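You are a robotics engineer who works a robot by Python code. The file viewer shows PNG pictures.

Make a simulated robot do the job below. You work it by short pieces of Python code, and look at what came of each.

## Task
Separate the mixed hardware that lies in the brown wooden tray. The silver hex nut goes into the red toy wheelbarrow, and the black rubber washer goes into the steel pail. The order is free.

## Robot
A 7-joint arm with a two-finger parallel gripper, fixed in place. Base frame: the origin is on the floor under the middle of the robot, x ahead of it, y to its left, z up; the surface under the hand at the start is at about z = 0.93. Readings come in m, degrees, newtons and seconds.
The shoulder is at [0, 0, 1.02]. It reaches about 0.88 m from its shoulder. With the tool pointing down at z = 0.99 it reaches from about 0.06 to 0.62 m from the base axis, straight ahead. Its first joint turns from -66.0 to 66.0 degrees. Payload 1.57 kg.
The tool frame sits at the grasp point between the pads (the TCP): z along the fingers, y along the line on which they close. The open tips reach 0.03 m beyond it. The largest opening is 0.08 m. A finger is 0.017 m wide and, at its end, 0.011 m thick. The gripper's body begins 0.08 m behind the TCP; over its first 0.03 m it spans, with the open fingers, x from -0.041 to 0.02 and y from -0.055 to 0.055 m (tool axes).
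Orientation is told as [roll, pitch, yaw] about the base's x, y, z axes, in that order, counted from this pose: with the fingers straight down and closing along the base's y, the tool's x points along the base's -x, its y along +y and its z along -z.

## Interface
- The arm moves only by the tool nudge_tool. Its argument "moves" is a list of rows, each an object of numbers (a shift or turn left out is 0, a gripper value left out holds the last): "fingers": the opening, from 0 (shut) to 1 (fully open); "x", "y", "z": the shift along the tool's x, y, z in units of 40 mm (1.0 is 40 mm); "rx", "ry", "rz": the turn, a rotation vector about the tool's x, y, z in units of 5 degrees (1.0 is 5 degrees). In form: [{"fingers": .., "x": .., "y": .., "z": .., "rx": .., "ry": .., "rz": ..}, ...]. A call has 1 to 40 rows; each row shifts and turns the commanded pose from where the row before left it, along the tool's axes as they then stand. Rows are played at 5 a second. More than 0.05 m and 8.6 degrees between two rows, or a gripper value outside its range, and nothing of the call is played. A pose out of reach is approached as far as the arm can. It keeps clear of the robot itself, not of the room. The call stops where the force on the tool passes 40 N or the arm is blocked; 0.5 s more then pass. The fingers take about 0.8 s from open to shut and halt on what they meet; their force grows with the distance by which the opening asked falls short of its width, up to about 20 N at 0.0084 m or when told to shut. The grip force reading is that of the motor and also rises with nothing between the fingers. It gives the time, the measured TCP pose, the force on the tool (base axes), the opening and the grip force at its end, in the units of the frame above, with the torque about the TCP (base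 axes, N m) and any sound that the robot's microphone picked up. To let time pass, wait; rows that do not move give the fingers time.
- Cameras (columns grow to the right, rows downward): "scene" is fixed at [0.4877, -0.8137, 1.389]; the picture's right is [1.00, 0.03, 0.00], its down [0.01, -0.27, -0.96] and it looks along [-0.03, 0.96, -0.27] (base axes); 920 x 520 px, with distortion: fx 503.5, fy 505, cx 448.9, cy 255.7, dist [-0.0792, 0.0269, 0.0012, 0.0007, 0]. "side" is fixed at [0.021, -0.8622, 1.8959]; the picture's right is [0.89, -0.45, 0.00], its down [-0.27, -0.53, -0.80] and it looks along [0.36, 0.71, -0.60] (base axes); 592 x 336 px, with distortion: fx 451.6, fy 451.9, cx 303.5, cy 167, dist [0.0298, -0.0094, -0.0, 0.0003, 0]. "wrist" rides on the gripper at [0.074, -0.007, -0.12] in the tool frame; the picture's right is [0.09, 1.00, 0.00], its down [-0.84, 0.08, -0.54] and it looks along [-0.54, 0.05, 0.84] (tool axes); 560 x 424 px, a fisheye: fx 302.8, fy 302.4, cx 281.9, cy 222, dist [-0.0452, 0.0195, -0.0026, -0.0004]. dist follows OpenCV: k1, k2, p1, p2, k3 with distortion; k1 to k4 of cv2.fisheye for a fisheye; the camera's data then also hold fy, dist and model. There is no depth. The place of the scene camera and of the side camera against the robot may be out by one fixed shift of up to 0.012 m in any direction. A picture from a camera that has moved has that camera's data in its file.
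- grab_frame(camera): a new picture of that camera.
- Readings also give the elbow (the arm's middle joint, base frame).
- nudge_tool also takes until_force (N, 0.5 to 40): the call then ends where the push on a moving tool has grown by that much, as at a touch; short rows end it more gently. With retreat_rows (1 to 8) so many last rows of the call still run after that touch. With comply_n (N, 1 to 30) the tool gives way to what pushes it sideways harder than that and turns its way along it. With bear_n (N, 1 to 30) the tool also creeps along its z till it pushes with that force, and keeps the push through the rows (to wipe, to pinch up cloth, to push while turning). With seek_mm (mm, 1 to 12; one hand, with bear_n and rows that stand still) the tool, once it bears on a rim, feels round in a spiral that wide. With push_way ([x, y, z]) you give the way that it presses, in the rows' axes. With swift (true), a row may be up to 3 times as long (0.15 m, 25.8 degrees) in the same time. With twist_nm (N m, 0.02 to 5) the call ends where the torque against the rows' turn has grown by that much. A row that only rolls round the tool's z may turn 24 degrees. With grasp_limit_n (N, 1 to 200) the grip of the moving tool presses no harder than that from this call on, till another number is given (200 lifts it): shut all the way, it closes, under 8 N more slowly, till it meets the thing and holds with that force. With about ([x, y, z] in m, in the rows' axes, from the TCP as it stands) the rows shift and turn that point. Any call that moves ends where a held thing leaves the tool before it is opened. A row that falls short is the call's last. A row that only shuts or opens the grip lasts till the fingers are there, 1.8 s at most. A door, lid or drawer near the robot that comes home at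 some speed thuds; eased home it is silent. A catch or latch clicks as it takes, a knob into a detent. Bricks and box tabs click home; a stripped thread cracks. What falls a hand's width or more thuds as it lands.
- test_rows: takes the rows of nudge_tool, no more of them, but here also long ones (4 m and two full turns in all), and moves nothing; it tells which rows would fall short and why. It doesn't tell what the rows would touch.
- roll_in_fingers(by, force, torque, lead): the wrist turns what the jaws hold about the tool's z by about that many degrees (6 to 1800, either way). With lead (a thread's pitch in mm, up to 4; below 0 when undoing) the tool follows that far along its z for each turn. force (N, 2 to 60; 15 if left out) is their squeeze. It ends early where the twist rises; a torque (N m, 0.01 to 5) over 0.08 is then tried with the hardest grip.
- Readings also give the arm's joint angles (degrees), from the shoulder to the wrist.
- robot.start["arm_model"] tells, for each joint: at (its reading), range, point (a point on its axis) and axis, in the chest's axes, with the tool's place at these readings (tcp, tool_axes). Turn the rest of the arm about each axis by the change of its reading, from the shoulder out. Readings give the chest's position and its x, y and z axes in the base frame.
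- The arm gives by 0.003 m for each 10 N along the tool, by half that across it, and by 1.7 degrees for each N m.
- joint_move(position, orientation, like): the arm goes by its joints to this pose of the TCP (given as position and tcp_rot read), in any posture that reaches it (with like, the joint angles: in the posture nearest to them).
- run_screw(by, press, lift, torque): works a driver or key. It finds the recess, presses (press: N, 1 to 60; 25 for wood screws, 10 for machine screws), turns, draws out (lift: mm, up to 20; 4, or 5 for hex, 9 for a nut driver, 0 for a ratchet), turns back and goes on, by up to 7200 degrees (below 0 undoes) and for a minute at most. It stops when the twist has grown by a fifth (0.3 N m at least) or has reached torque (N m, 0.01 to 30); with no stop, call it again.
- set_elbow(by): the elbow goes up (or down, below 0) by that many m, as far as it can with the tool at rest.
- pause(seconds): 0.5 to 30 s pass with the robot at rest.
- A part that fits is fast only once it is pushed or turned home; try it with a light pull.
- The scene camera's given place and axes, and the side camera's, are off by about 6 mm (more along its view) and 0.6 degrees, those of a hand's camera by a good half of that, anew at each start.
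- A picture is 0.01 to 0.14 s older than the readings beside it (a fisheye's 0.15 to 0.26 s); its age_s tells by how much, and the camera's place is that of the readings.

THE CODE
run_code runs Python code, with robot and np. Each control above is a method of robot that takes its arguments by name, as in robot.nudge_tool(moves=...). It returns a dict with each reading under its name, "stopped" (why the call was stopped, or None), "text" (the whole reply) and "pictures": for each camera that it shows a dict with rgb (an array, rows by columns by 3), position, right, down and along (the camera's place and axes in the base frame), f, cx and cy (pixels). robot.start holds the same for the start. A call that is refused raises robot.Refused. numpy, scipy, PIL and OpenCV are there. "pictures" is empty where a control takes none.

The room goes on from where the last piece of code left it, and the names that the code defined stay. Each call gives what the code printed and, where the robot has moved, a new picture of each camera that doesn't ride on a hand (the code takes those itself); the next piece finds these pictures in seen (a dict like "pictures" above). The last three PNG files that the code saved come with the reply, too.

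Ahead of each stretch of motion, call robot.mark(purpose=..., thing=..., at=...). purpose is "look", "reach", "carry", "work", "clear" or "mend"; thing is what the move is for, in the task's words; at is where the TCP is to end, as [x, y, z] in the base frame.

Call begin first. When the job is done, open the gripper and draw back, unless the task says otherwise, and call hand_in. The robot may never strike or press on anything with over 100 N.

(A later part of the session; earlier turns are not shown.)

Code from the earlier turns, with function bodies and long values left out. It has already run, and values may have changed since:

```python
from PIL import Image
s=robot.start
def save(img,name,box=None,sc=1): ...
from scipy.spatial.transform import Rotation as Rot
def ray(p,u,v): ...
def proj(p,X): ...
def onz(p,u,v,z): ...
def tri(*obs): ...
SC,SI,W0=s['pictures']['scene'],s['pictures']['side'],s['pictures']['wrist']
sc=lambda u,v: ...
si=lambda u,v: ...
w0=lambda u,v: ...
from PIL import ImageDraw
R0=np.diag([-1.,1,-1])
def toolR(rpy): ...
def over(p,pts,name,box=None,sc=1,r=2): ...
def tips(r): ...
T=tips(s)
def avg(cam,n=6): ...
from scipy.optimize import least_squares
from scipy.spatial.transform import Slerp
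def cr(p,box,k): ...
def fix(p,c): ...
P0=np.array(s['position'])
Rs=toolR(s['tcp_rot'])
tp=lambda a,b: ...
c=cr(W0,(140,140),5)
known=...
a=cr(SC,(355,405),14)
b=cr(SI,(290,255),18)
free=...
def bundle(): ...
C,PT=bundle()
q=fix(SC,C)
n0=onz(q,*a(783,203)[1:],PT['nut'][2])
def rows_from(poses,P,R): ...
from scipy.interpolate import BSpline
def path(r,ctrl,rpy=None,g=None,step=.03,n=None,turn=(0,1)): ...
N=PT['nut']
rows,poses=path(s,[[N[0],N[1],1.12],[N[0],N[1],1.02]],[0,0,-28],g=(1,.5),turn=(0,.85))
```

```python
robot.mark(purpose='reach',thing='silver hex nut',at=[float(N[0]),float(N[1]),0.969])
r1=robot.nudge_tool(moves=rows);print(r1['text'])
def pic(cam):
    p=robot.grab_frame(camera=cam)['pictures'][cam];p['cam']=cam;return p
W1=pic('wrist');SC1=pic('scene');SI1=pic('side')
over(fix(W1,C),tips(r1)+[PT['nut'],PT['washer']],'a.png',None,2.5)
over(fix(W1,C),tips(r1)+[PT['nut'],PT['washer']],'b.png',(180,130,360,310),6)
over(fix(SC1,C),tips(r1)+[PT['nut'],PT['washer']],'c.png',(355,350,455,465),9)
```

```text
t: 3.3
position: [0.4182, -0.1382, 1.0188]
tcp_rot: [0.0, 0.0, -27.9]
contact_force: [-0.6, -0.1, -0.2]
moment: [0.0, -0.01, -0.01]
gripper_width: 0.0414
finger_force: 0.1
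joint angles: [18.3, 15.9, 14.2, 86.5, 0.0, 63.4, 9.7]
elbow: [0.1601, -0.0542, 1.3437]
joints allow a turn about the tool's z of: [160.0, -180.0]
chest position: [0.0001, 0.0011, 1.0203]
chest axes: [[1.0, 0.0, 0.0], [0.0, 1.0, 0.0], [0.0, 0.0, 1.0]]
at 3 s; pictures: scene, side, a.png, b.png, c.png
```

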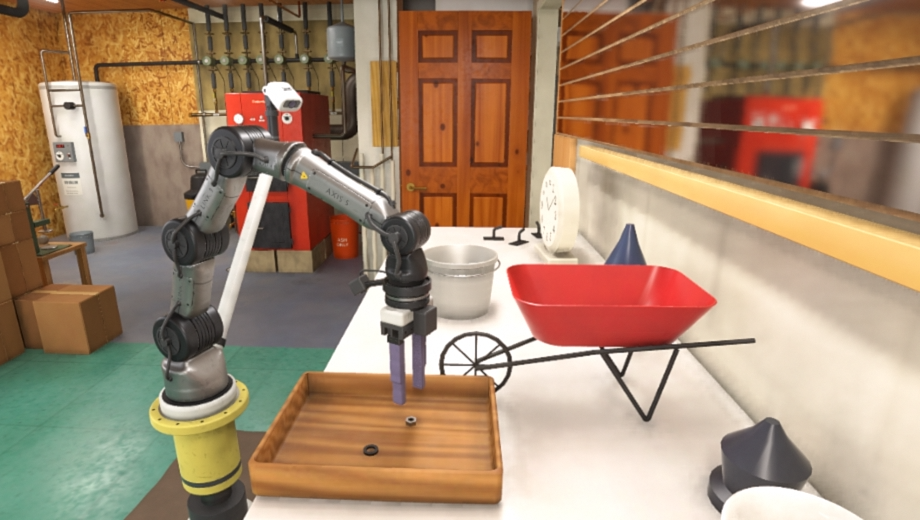

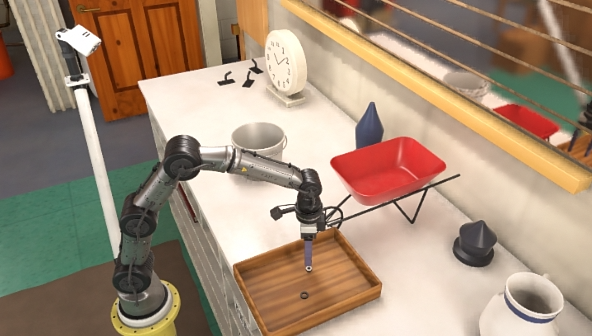

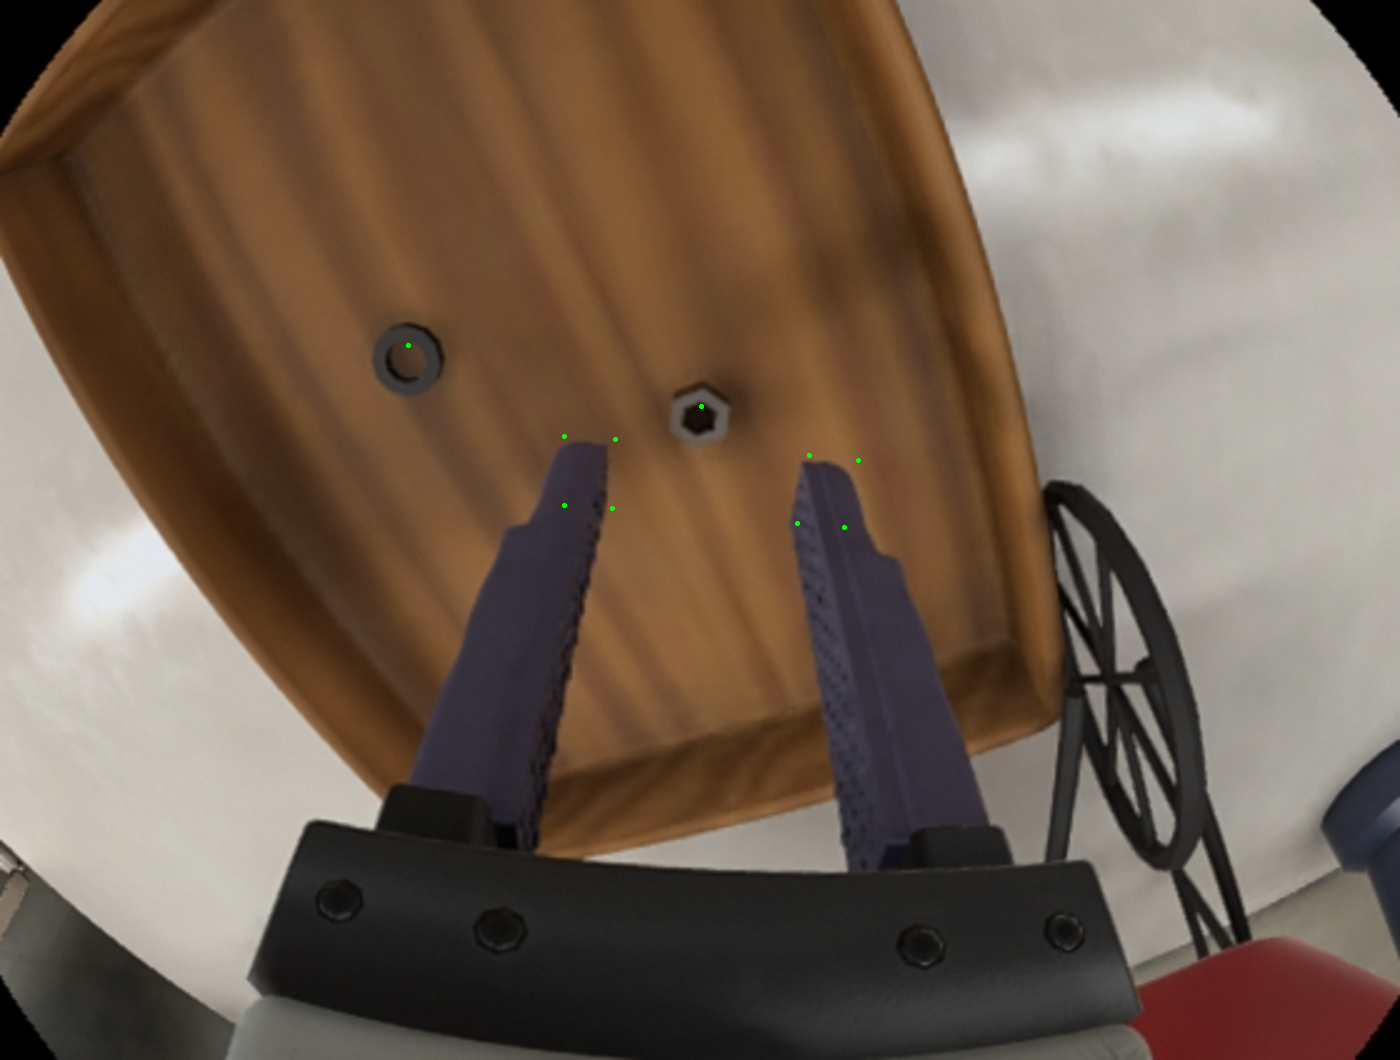

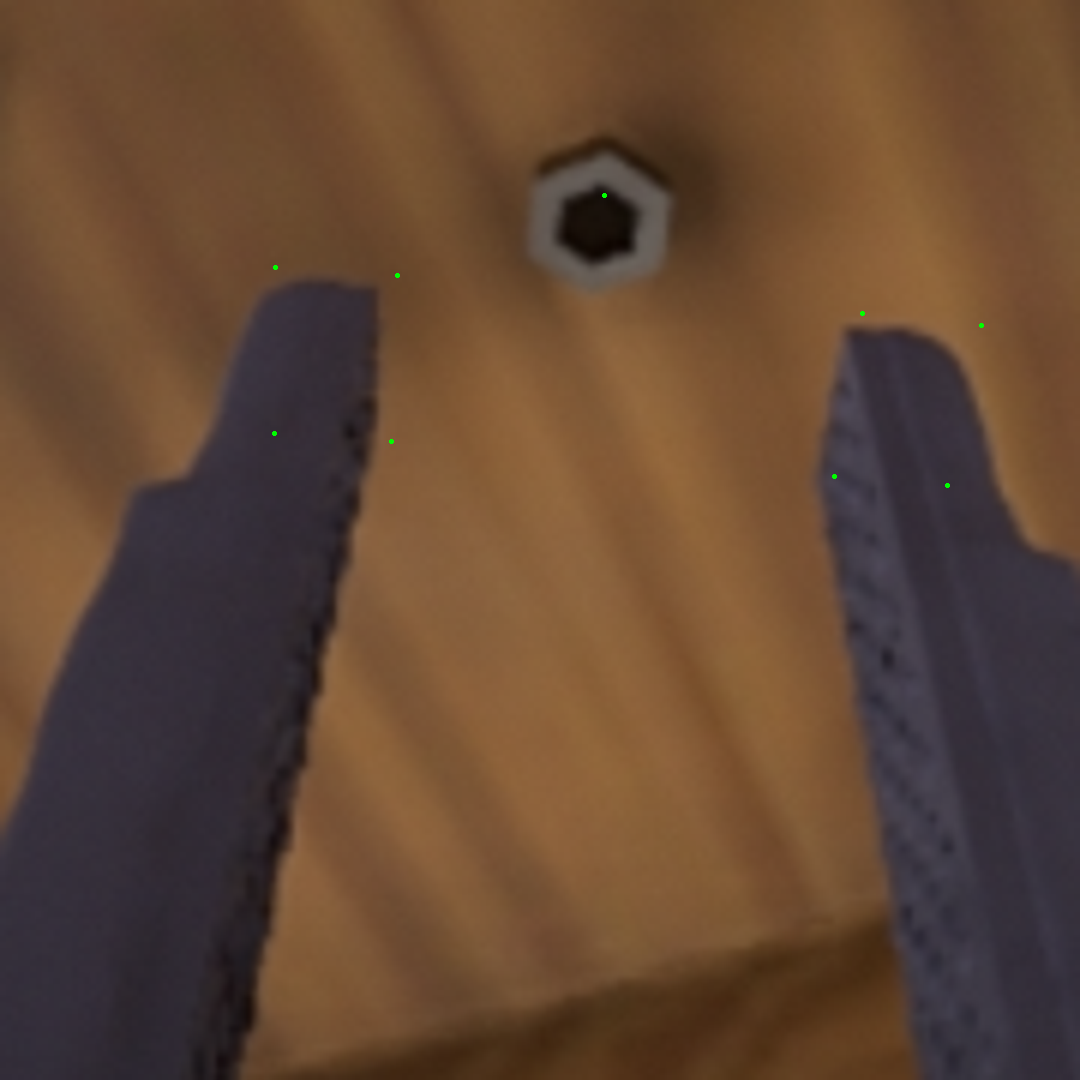

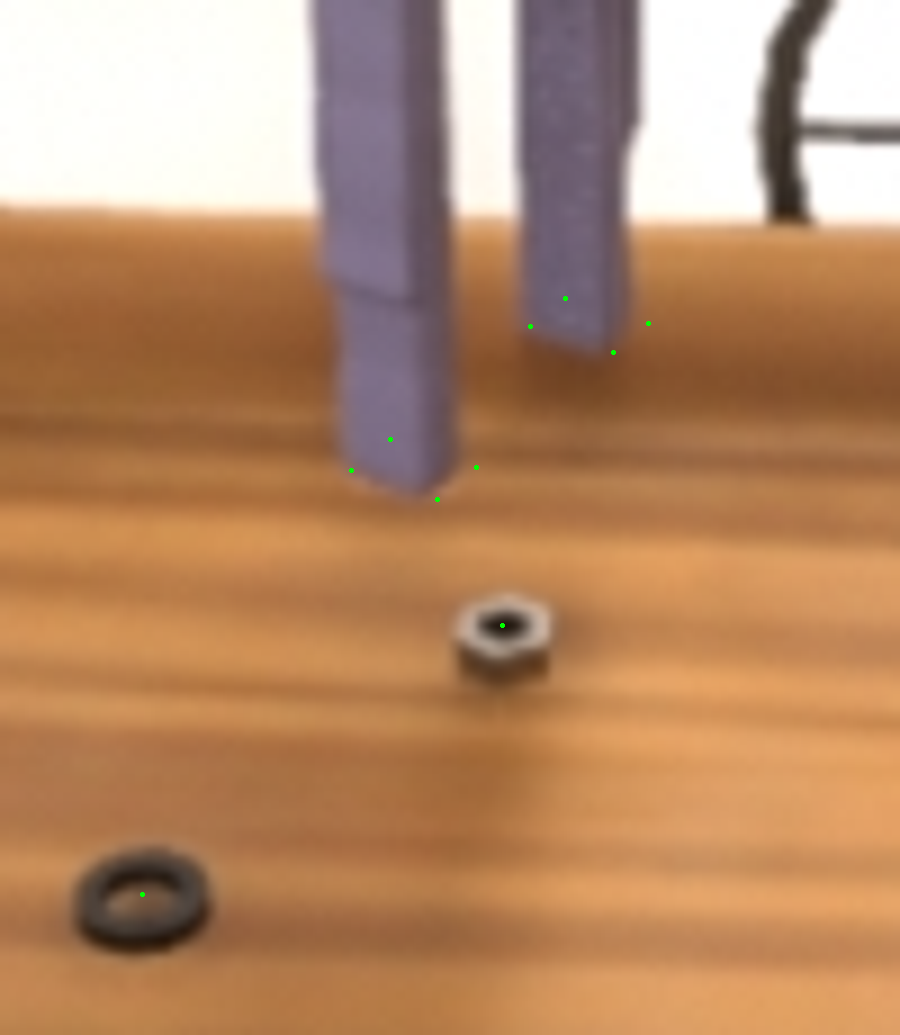

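```python
for r,W in((s,W0),(r1,W1)):
    print(toolR(r['tcp_rot']).T@(W['position']-np.array(r['position'])))
def tpf(r,a,b,z=.03): return np.array(r['position'])+toolR(r['tcp_rot'])@np.array([a,b,z])
wb=cr(W1,(180,130),6);wa=cr(W1,(0,0),2.5);c1=cr(SC1,(355,350),9)
h=r1['gripper_width']/2
known+=[(tpf(r1,.0085,-h),wb(378,289),.7),(tpf(r1,.0085,h),wb(846,327),.7),(tpf(r1,0,h),c1(563,341),.6),(tpf(r1,0,-h-.009),c1(384,480),.8)]
free['nut'][0].append(wb(598,223));free['washer'][0].append(wa(406.5,361))
free['t2'][0].append(wa(1056,716));free['hub'][0].append(wa(1106,680))
C,PT=bundle()
q=fix(W1,C);n0=onz(q,*wb(598,223)[1:],PT['nut'][2]);print(n0)
for uv in [(604,150),(671,191),(664,266),(592,296),(527,256),(533,183)]:
    d=onz(q,*wb(*uv)[1:],PT['nut'][2])-n0; print(np.degrees(np.arctan2(d[1],d[0])).round(),np.linalg.norm(d).round(4))
print(np.linalg.norm(onz(q,*wa(373,361)[1:],PT['washer'][2])-onz(q,*wa(440,361)[1:],PT['washer'][2])))
over(q,[PT['washer']],'b.png',(140,120,185,165),20)
```

```text
[ 0.07521298 -0.00736874 -0.1196    ]
[ 0.07378548 -0.00874262 -0.1182    ]
cost 27.175890515657553 50
scene [ 0.0031 -0.0007  0.0032 -0.0037  0.0003 -0.0019]
side [ 0.0017 -0.0008 -0.0025 -0.0012  0.0054  0.0018]
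wrist [ 0.003  -0.0039 -0.002  -0.0083 -0.0032 -0.0028]
sh [0.0099 0.0011 0.0035]
nut [ 0.4194 -0.1403  0.9449] [0.0005 0.0004 0.0009]
washer [ 0.3698 -0.2102  0.9409] [0.0005 0.0006 0.0009]
t1 [ 0.23   -0.0583  0.9743] [0.0016 0.0018 0.0027]
t2 [ 0.5465 -0.0646  0.9768] [0.0021 0.0014 0.002 ]
t3 [ 0.5466 -0.2967  0.9801] [0.0018 0.0025 0.0025]
t4 [ 0.2338 -0.2955  0.9776] [0.0017 0.0022 0.0022]
hub [ 0.52   -0.0511  0.9921] [0.0015 0.001  0.0015]
leg [ 0.7865 -0.1223  0.937 ] [0.0034 0.0058 0.0046]
handle [ 0.9299 -0.129   1.0784] [0.005  0.0065 0.004 ]
pail [0.4849 0.359  1.0651] [0.0044 0.0079 0.0051]
[ 0.4194506  -0.14026658  0.94491963]
153.0 0.009
93.0 0.0092
32.0 0.0093
-27.0 0.0093
-86.0 0.0092
-147.0 0.0089
0.02140077868299042
at 3 s; pictures: b.png
```

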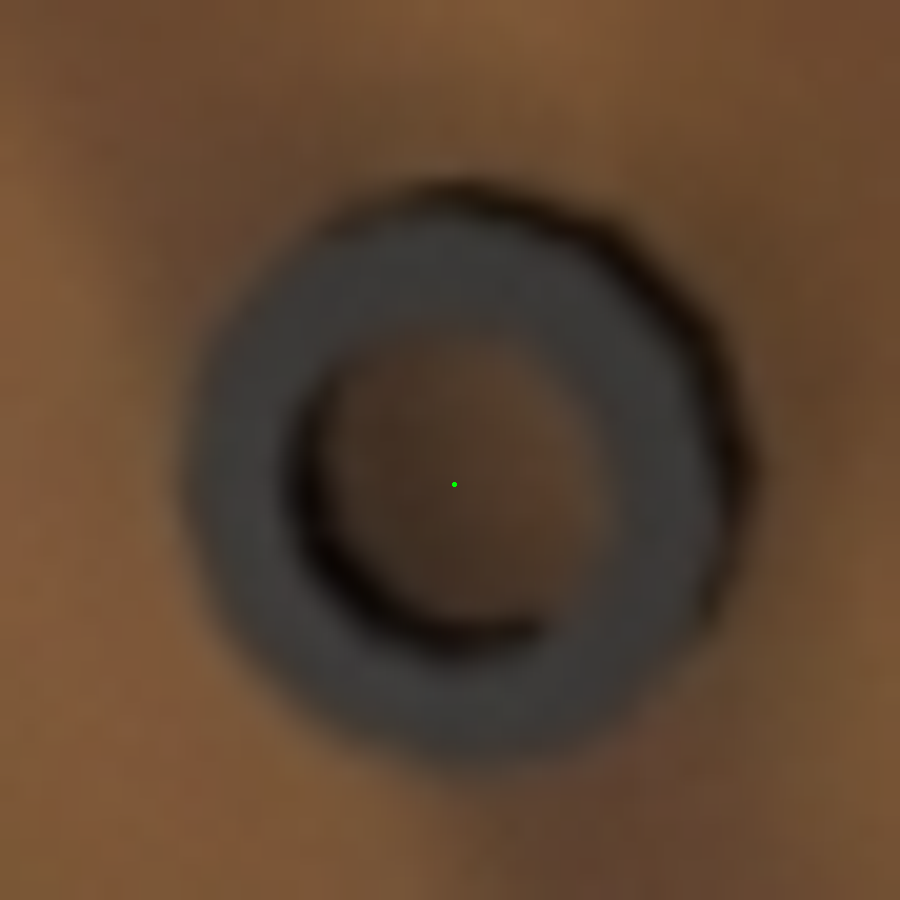

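```python
tgt=[.4194,-.1401,.9692]
robot.mark(purpose='reach',thing='silver hex nut',at=tgt)
rows,_=path(r1,[tgt],[0,0,-27.3],n=6)
r2=robot.nudge_tool(moves=rows,until_force=3);print(r2['text'])
W2=pic('wrist');SC2=pic('scene')
print(toolR(r2['tcp_rot']).T@(W2['position']-np.array(r2['position'])))
over(fix(W2,C),tips(r2)+[PT['nut'],PT['washer']],'b.png',(180,130,360,310),6)
over(fix(SC2,C),tips(r2)+[PT['nut'],PT['washer']],'c.png',(355,380,455,465),11)
```

```text
t: 5.9
position: [0.4182, -0.1415, 0.9685]
tcp_rot: [0.0, 0.1, -27.5]
contact_force: [-0.3, -0.6, -0.5]
moment: [-0.02, 0.01, 0.0]
gripper_width: 0.0414
finger_force: 0.2
joint angles: [18.7, 17.5, 17.9, 89.0, 0.0, 55.6, 8.8]
elbow: [0.1743, -0.0613, 1.3299]
joints allow a turn about the tool's z of: [160.0, -180.0]
chest position: [0.0001, 0.0011, 1.0203]
chest axes: [[1.0, 0.0, 0.0], [0.0, 1.0, 0.0], [0.0, 0.0, 1.0]]
[ 0.07330765 -0.00749944 -0.12107224]
at 6 s; pictures: scene, side, b.png, c.png
```

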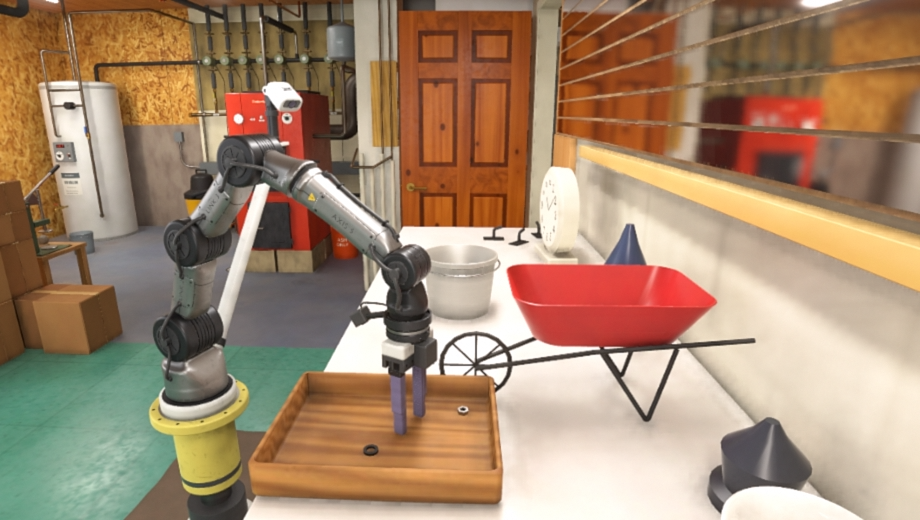

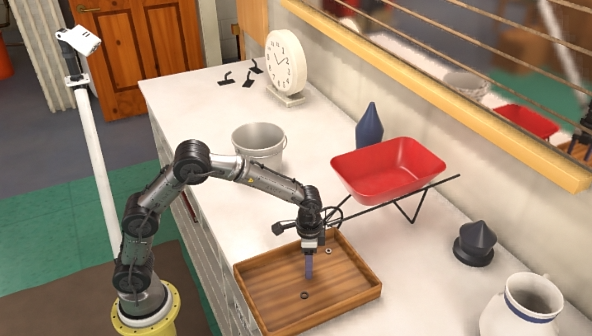

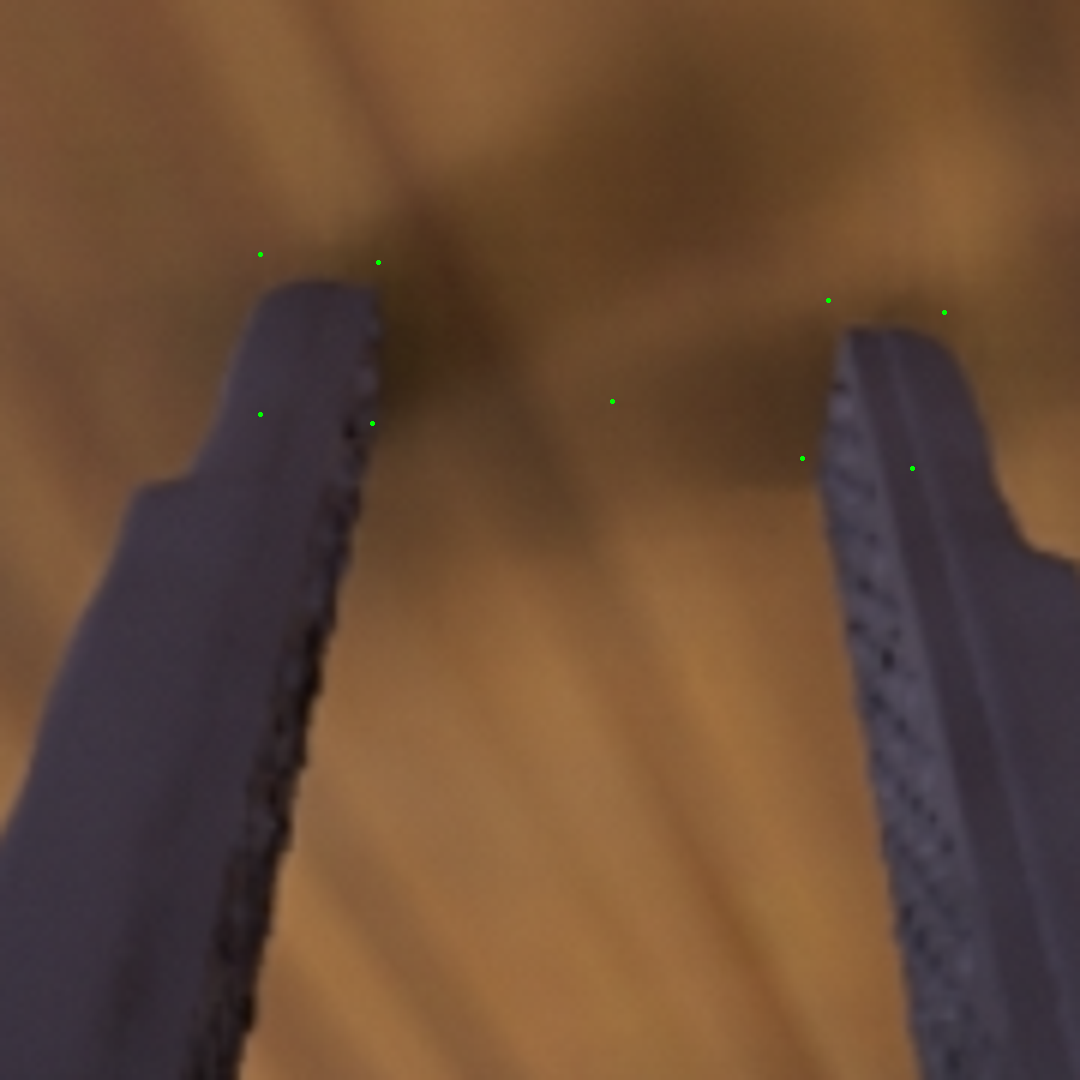

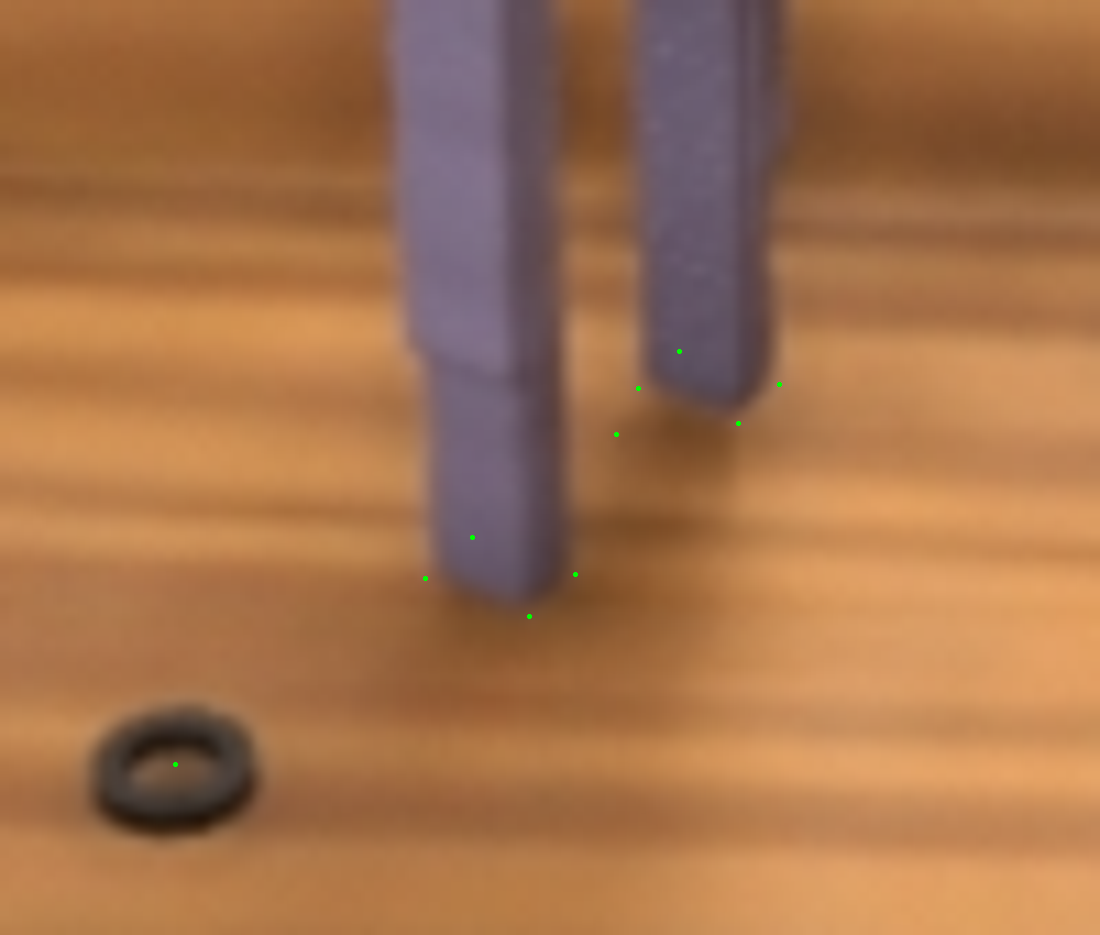

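```python
W2=pic('wrist');SC2=pic('scene');SI2=pic('side')
over(W2,[],'a.png',None,2.5)
over(SC2,[],'b.png',(430,380,505,440),14)
over(SI2,[],'c.png',(310,230,350,270),20)
```

```text
at 6 s; pictures: a.png, b.png, c.png
```

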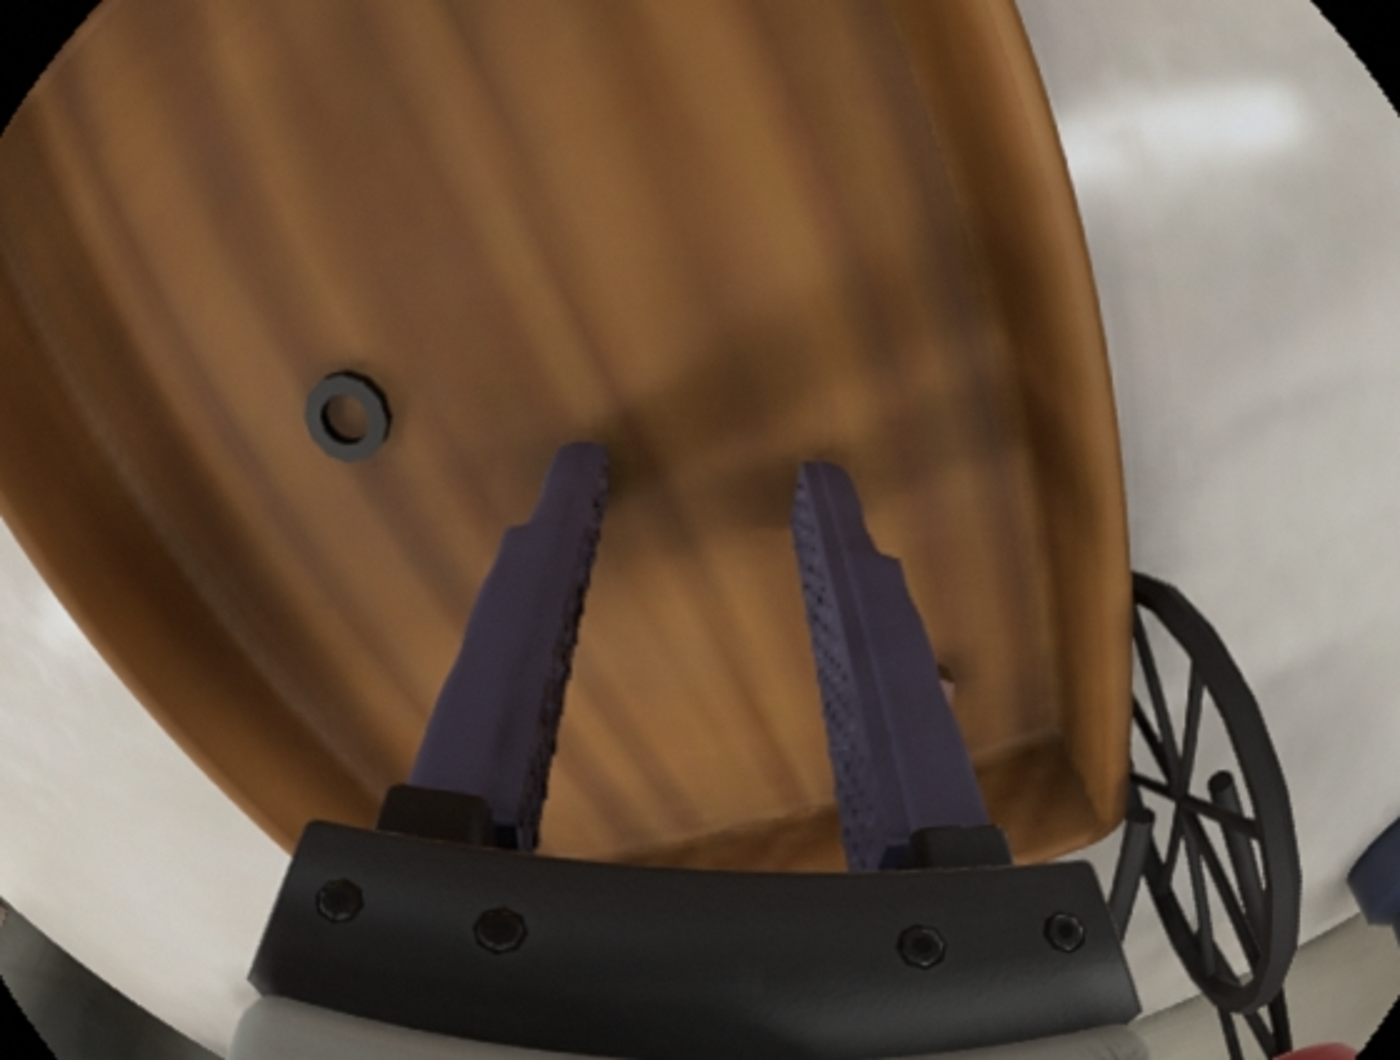

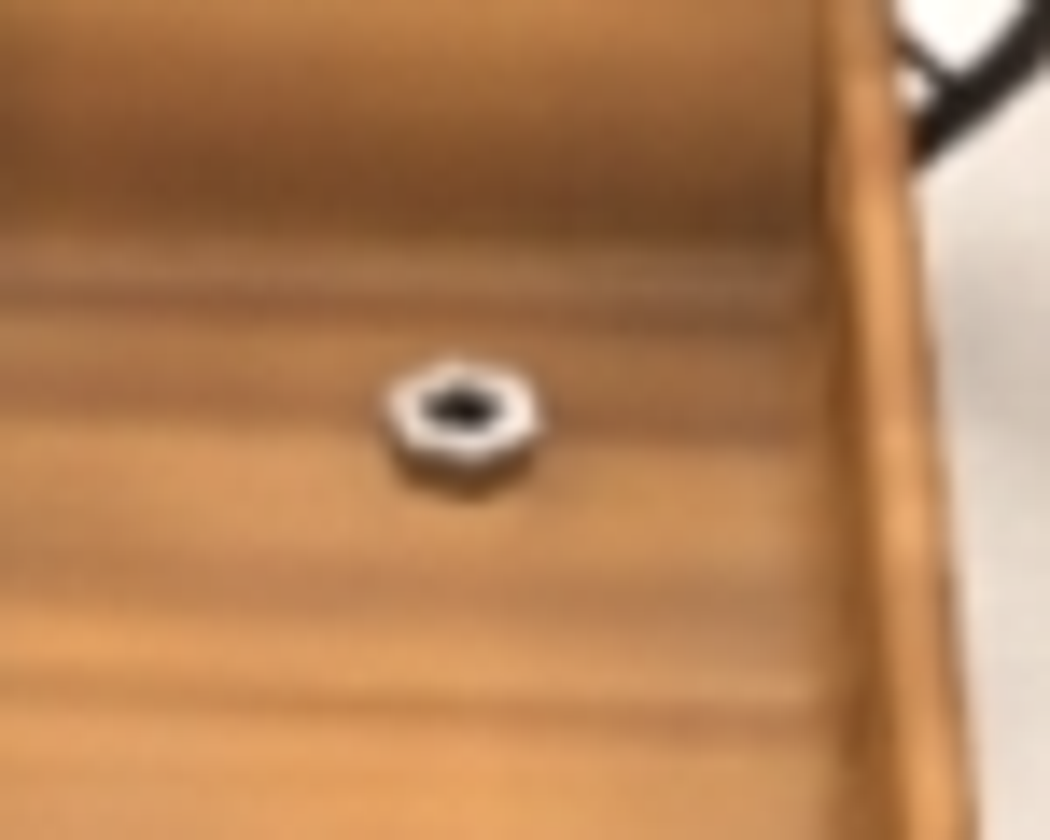

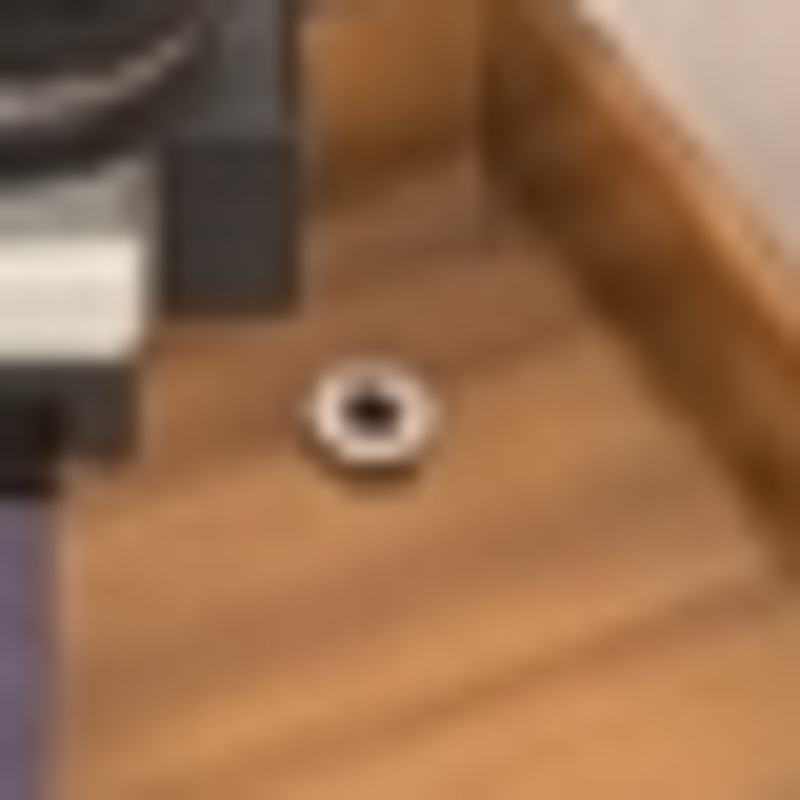

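```python
w2=cr(W2,(0,0),2.5);b2=cr(SC2,(430,380),14);c2=cr(SI2,(310,230),20);s2=cr(SC2,(355,380),11);wb2=cr(W2,(180,130),6)
def tpw(W,r,a,b,z=.03):
    R=toolR(r['tcp_rot']); return W['position']+R@(np.array([a,b,z])-np.array([.0741,-.0074,-.12]))
h=r2['gripper_width']/2
a=cr(SC,(280,140),9);b=cr(SI,(200,130),12)
known=[(tpw(W0,s,0,-.049),a(310,871),.8),(tpw(W0,s,0,.04),a(450,760),.8),(tpw(W0,s,0,-.049),b(423,744),.8),(tpw(W0,s,0,.04),b(271,495),.8),
 (tpw(W1,r1,.0085,-h),wb(378,289),.7),(tpw(W1,r1,.0085,h),wb(846,327),.7),(tpw(W1,r1,0,h),c1(563,341),.8),(tpw(W1,r1,0,-h-.009),c1(384,480),.9),
 (tpw(W2,r2,0,h),s2(690,397),.8),(tpw(W2,r2,0,-h-.009),s2(484,590),.9)]
free['nut2']=([b2(463,410),c2(372,412)],.4)
free['washer'][0].append(w2(345.5,418))
free['washer']=(free['washer'][0],.8);free['nut']=(free['nut'][0],.6)
free['hub']=([sc(738,465),si(500,487),wa(1106,680),w2(1178,800)],1.)
free['t2'][0].append(w2(1122,826))
C,PT=bundle()
q=fix(SC2,C);zt=PT['nut'][2];n0=onz(q,*b2(463,410)[1:],zt);print(n0,onz(fix(SI2,C),*c2(372,412)[1:],zt))
for uv in [(472,463),(541,425),(522,375),(452,358),(386,392),(400,445)]:
    d=onz(q,*b2(*uv)[1:],zt)-n0; print(np.degrees(np.arctan2(d[1],d[0])).round(),np.linalg.norm(d).round(4))
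F=lambda o:(fix(o[0],C),o[1],o[2])
sb=cr(SI,(320,125),9)
rimS=[(832,180),(850,166),(900,162),(1100,164),(1280,168),(1340,181),(1460,275),(1430,293),(1200,291),(950,288),(900,284),(860,265),(845,230)]
rimI=[(91,340),(130,287),(400,200),(720,105),(830,115),(1000,250),(1135,370),(1090,420),(800,527),(480,635),(400,637),(320,600),(200,460)]
for z in (1.125,1.135,1.145):
    print(z,[tuple(onz(*F(sc(*u)),z)[:2].round(3).tolist()) for u in rimS])
    print(z,[tuple(onz(*F(sb(*u)),z)[:2].round(3).tolist()) for u in rimI])
over(SC2,[],'a.png',(330,210,570,450),5)
over(SI2,[],'b.png',(250,160,380,290),8)
over(SC,[],'c.png',(240,35,380,250),5)
```

```text
cost 24.647716765335 55
scene [ 0.0034  0.0002  0.003  -0.0023 -0.0007 -0.0025]
side [ 0.0014 -0.001  -0.0034 -0.0011  0.0048  0.0009]
wrist [ 0.0014 -0.0046 -0.0005 -0.0078  0.0001 -0.0011]
sh [0.0099 0.0004 0.0026]
nut [ 0.4188 -0.141   0.9442] [0.0006 0.0005 0.0011]
washer [ 0.3699 -0.2104  0.9398] [0.0006 0.0008 0.0011]
t1 [ 0.2296 -0.0585  0.9733] [0.0016 0.0018 0.0027]
t2 [ 0.5456 -0.064   0.9769] [0.0021 0.0011 0.0017]
t3 [ 0.5464 -0.2962  0.9782] [0.0018 0.0026 0.0025]
t4 [ 0.2334 -0.2953  0.9758] [0.0017 0.0022 0.0022]
hub [ 0.5182 -0.0527  0.9921] [0.0015 0.001  0.0013]
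leg [ 0.7862 -0.122   0.9361] [0.0035 0.0061 0.0047]
handle [ 0.93   -0.1283  1.0774] [0.0052 0.0068 0.0042]
pail [0.4838 0.3575 1.0655] [0.0044 0.008  0.0051]
nut2 [ 0.4985 -0.109   0.9439] [0.0009 0.0028 0.0021]
[ 0.49854899 -0.10932361  0.94424209] [ 0.4981132  -0.10941467  0.94424209]
-84.0 0.0107
-17.0 0.0093
48.0 0.01
97.0 0.0108
159.0 0.0094
-134.0 0.0102
1.125 [(0.575, 0.056), (0.588, 0.086), (0.62, 0.096), (0.745, 0.097), (0.857, 0.093), (0.884, 0.066), (0.881, -0.094), (0.854, -0.12), (0.741, -0.12), (0.619, -0.12), (0.595, -0.116), (0.578, -0.09), (0.575, -0.036)]
1.125 [(0.583, 0.043), (0.609, 0.063), (0.716, 0.065), (0.848, 0.064), (0.878, 0.042), (0.877, -0.05), (0.872, -0.122), (0.841, -0.136), (0.727, -0.138), (0.612, -0.136), (0.59, -0.126), (0.578, -0.101), (0.582, -0.027)]
1.135 [(0.572, 0.023), (0.585, 0.052), (0.616, 0.061), (0.736, 0.062), (0.843, 0.059), (0.87, 0.033), (0.867, -0.121), (0.841, -0.146), (0.732, -0.146), (0.614, -0.146), (0.592, -0.142), (0.575, -0.117), (0.572, -0.065)]
1.135 [(0.576, 0.031), (0.601, 0.051), (0.707, 0.053), (0.837, 0.052), (0.867, 0.03), (0.866, -0.06), (0.861, -0.131), (0.831, -0.145), (0.718, -0.147), (0.604, -0.146), (0.583, -0.136), (0.571, -0.111), (0.574, -0.038)]
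1.145 [(0.569, -0.01), (0.582, 0.018), (0.611, 0.027), (0.727, 0.028), (0.83, 0.025), (0.855, 0.0), (0.853, -0.148), (0.828, -0.172), (0.723, -0.172), (0.61, -0.172), (0.588, -0.168), (0.572, -0.144), (0.569, -0.094)]
1.145 [(0.568, 0.02), (0.594, 0.039), (0.698, 0.041), (0.827, 0.04), (0.856, 0.018), (0.855, -0.071), (0.85, -0.141), (0.82, -0.155), (0.709, -0.157), (0.597, -0.155), (0.576, -0.145), (0.564, -0.121), (0.567, -0.049)]
at 6 s; pictures: a.png, b.png, c.png
```

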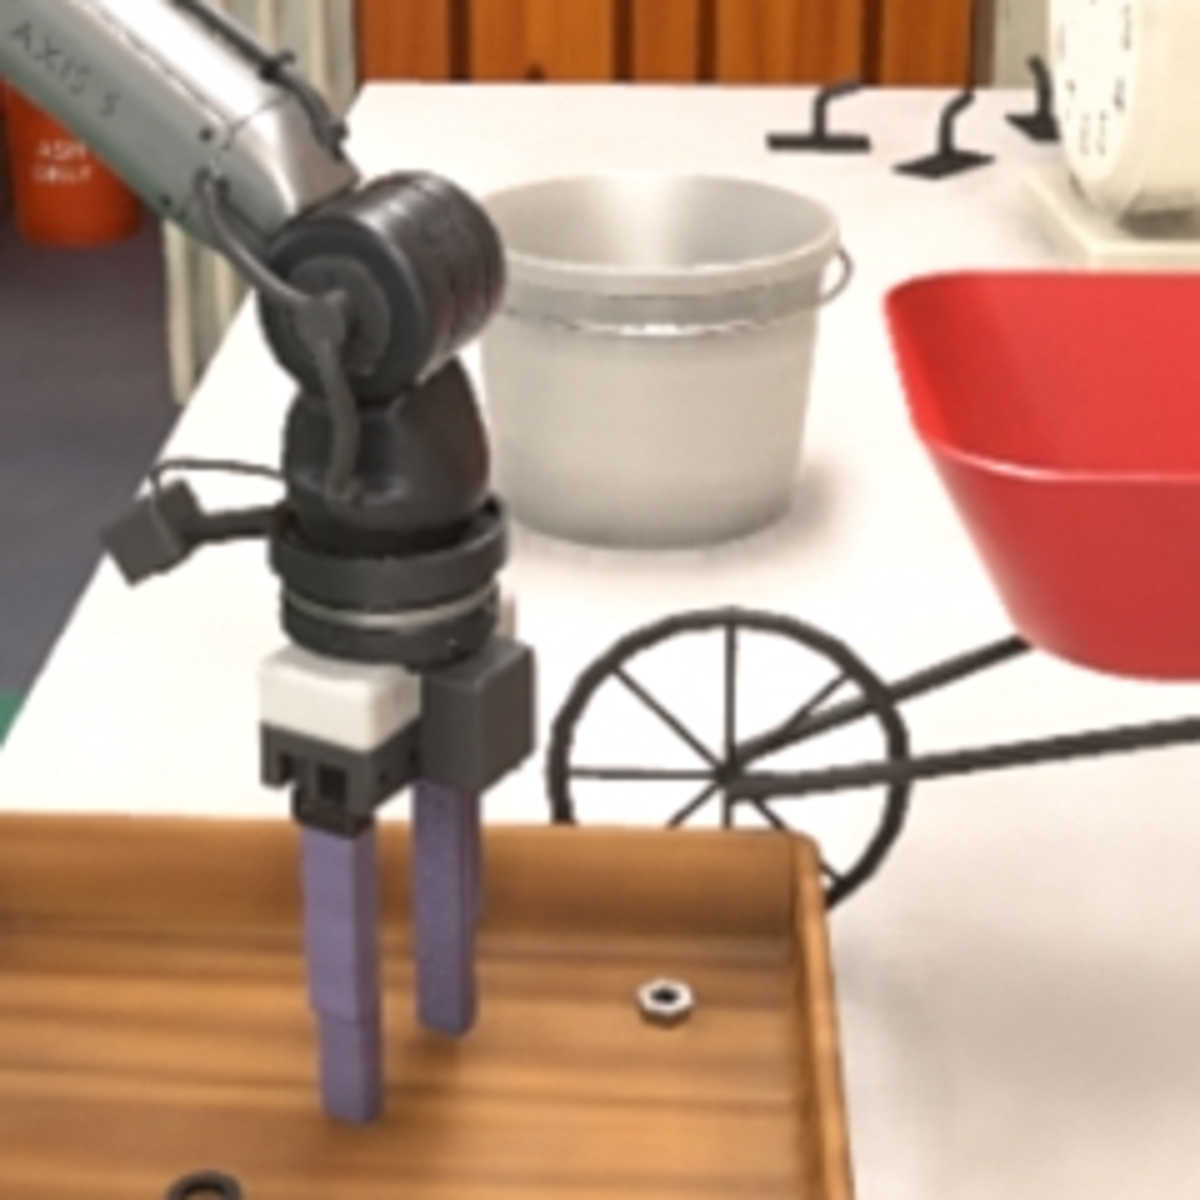

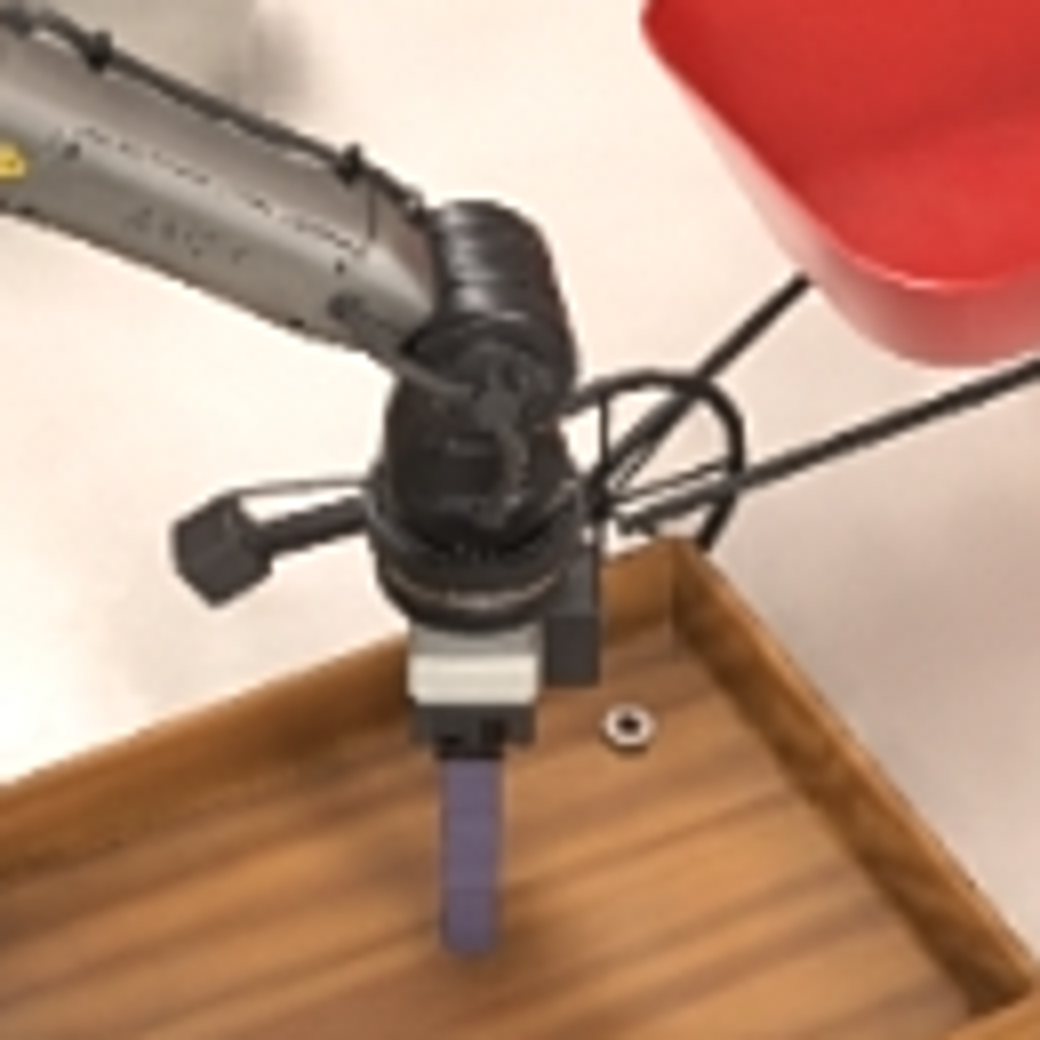

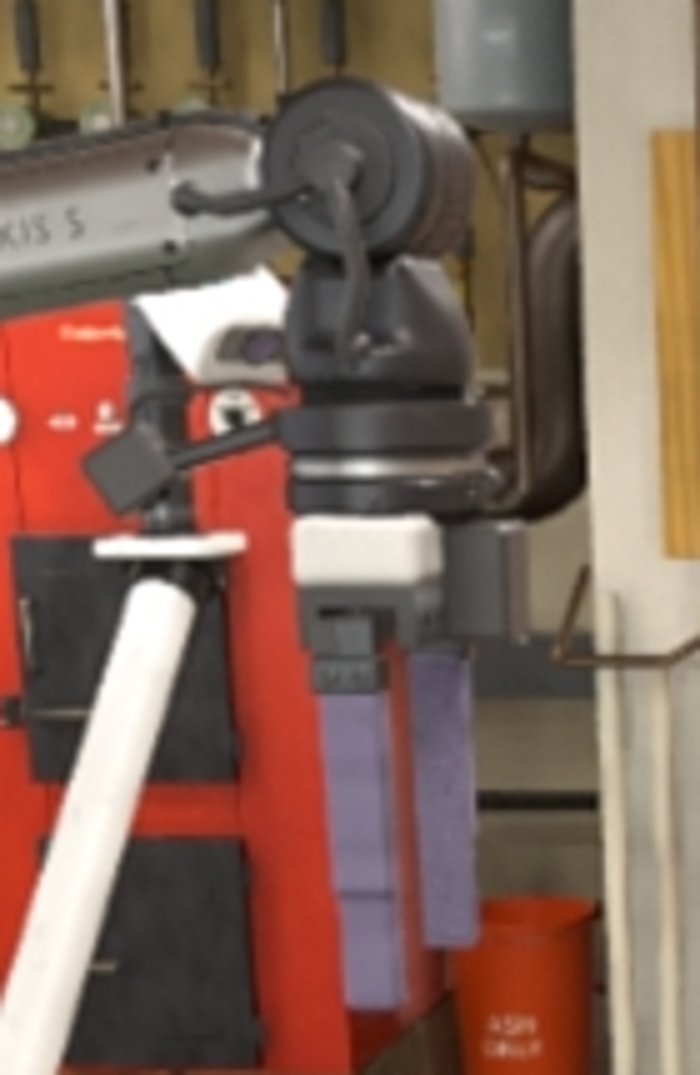

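```python
def est(r,W):
    # blend of the pose reading and the pose implied by the wrist camera's place
    q=dict(r); q['position']=(0.3*np.array(r['position'])+0.7*tpw(W,r,0,0,0)).tolist(); return q
N=np.array([.4984,-.1093])
robot.mark(purpose='mend',thing='silver hex nut',at=[N[0],N[1],0.968])
e2=est(r2,W2);print(e2['position'])
rows,_=path(e2,[[.425,-.140,1.005],[.48,-.118,1.02],[N[0],N[1],1.002]],[0,0,-78],g=(.5,.36),n=11,turn=(0.03,1))
print(max(abs(x['rz']) for x in rows)*5, robot.test_rows(moves=rows)['text'])
r3=robot.nudge_tool(moves=rows);print(r3['text'])
W3=pic('wrist');SC3=pic('scene');e3=est(r3,W3);print(e3['position'])
over(fix(W3,C),tips(e3)+[PT['nut2']],'a.png',None,2.5)
over(fix(W3,C),tips(e3)+[PT['nut2']],'b.png',(180,130,360,310),6)
over(fix(SC3,C),tips(e3)+[PT['nut2']],'c.png',(360,210,600,450),5)
```

```text
[0.41866099714331917, -0.14181845212532176, 0.9692495977569445]
6.197838345516952 every row is in reach
t: 8.5
position: [0.4972, -0.1102, 1.0032]
tcp_rot: [-0.1, -0.3, -77.8]
contact_force: [-0.1, 0.4, 0.2]
moment: [-0.01, 0.01, -0.02]
gripper_width: 0.0304
finger_force: 0.0
joint angles: [12.4, 28.8, 11.2, 71.9, -0.3, 68.1, 65.6]
elbow: [0.2237, -0.0492, 1.3059]
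joints allow a turn about the tool's z of: [100.0, -230.0]
chest position: [0.0001, 0.0011, 1.0203]
chest axes: [[1.0, 0.0, 0.0], [0.0, 1.0, 0.0], [0.0, 0.0, 1.0]]
[0.4965839319123707, -0.11175412212469854, 1.0034638281556756]
at 8 s; pictures: scene, side, a.png, b.png, c.png
```

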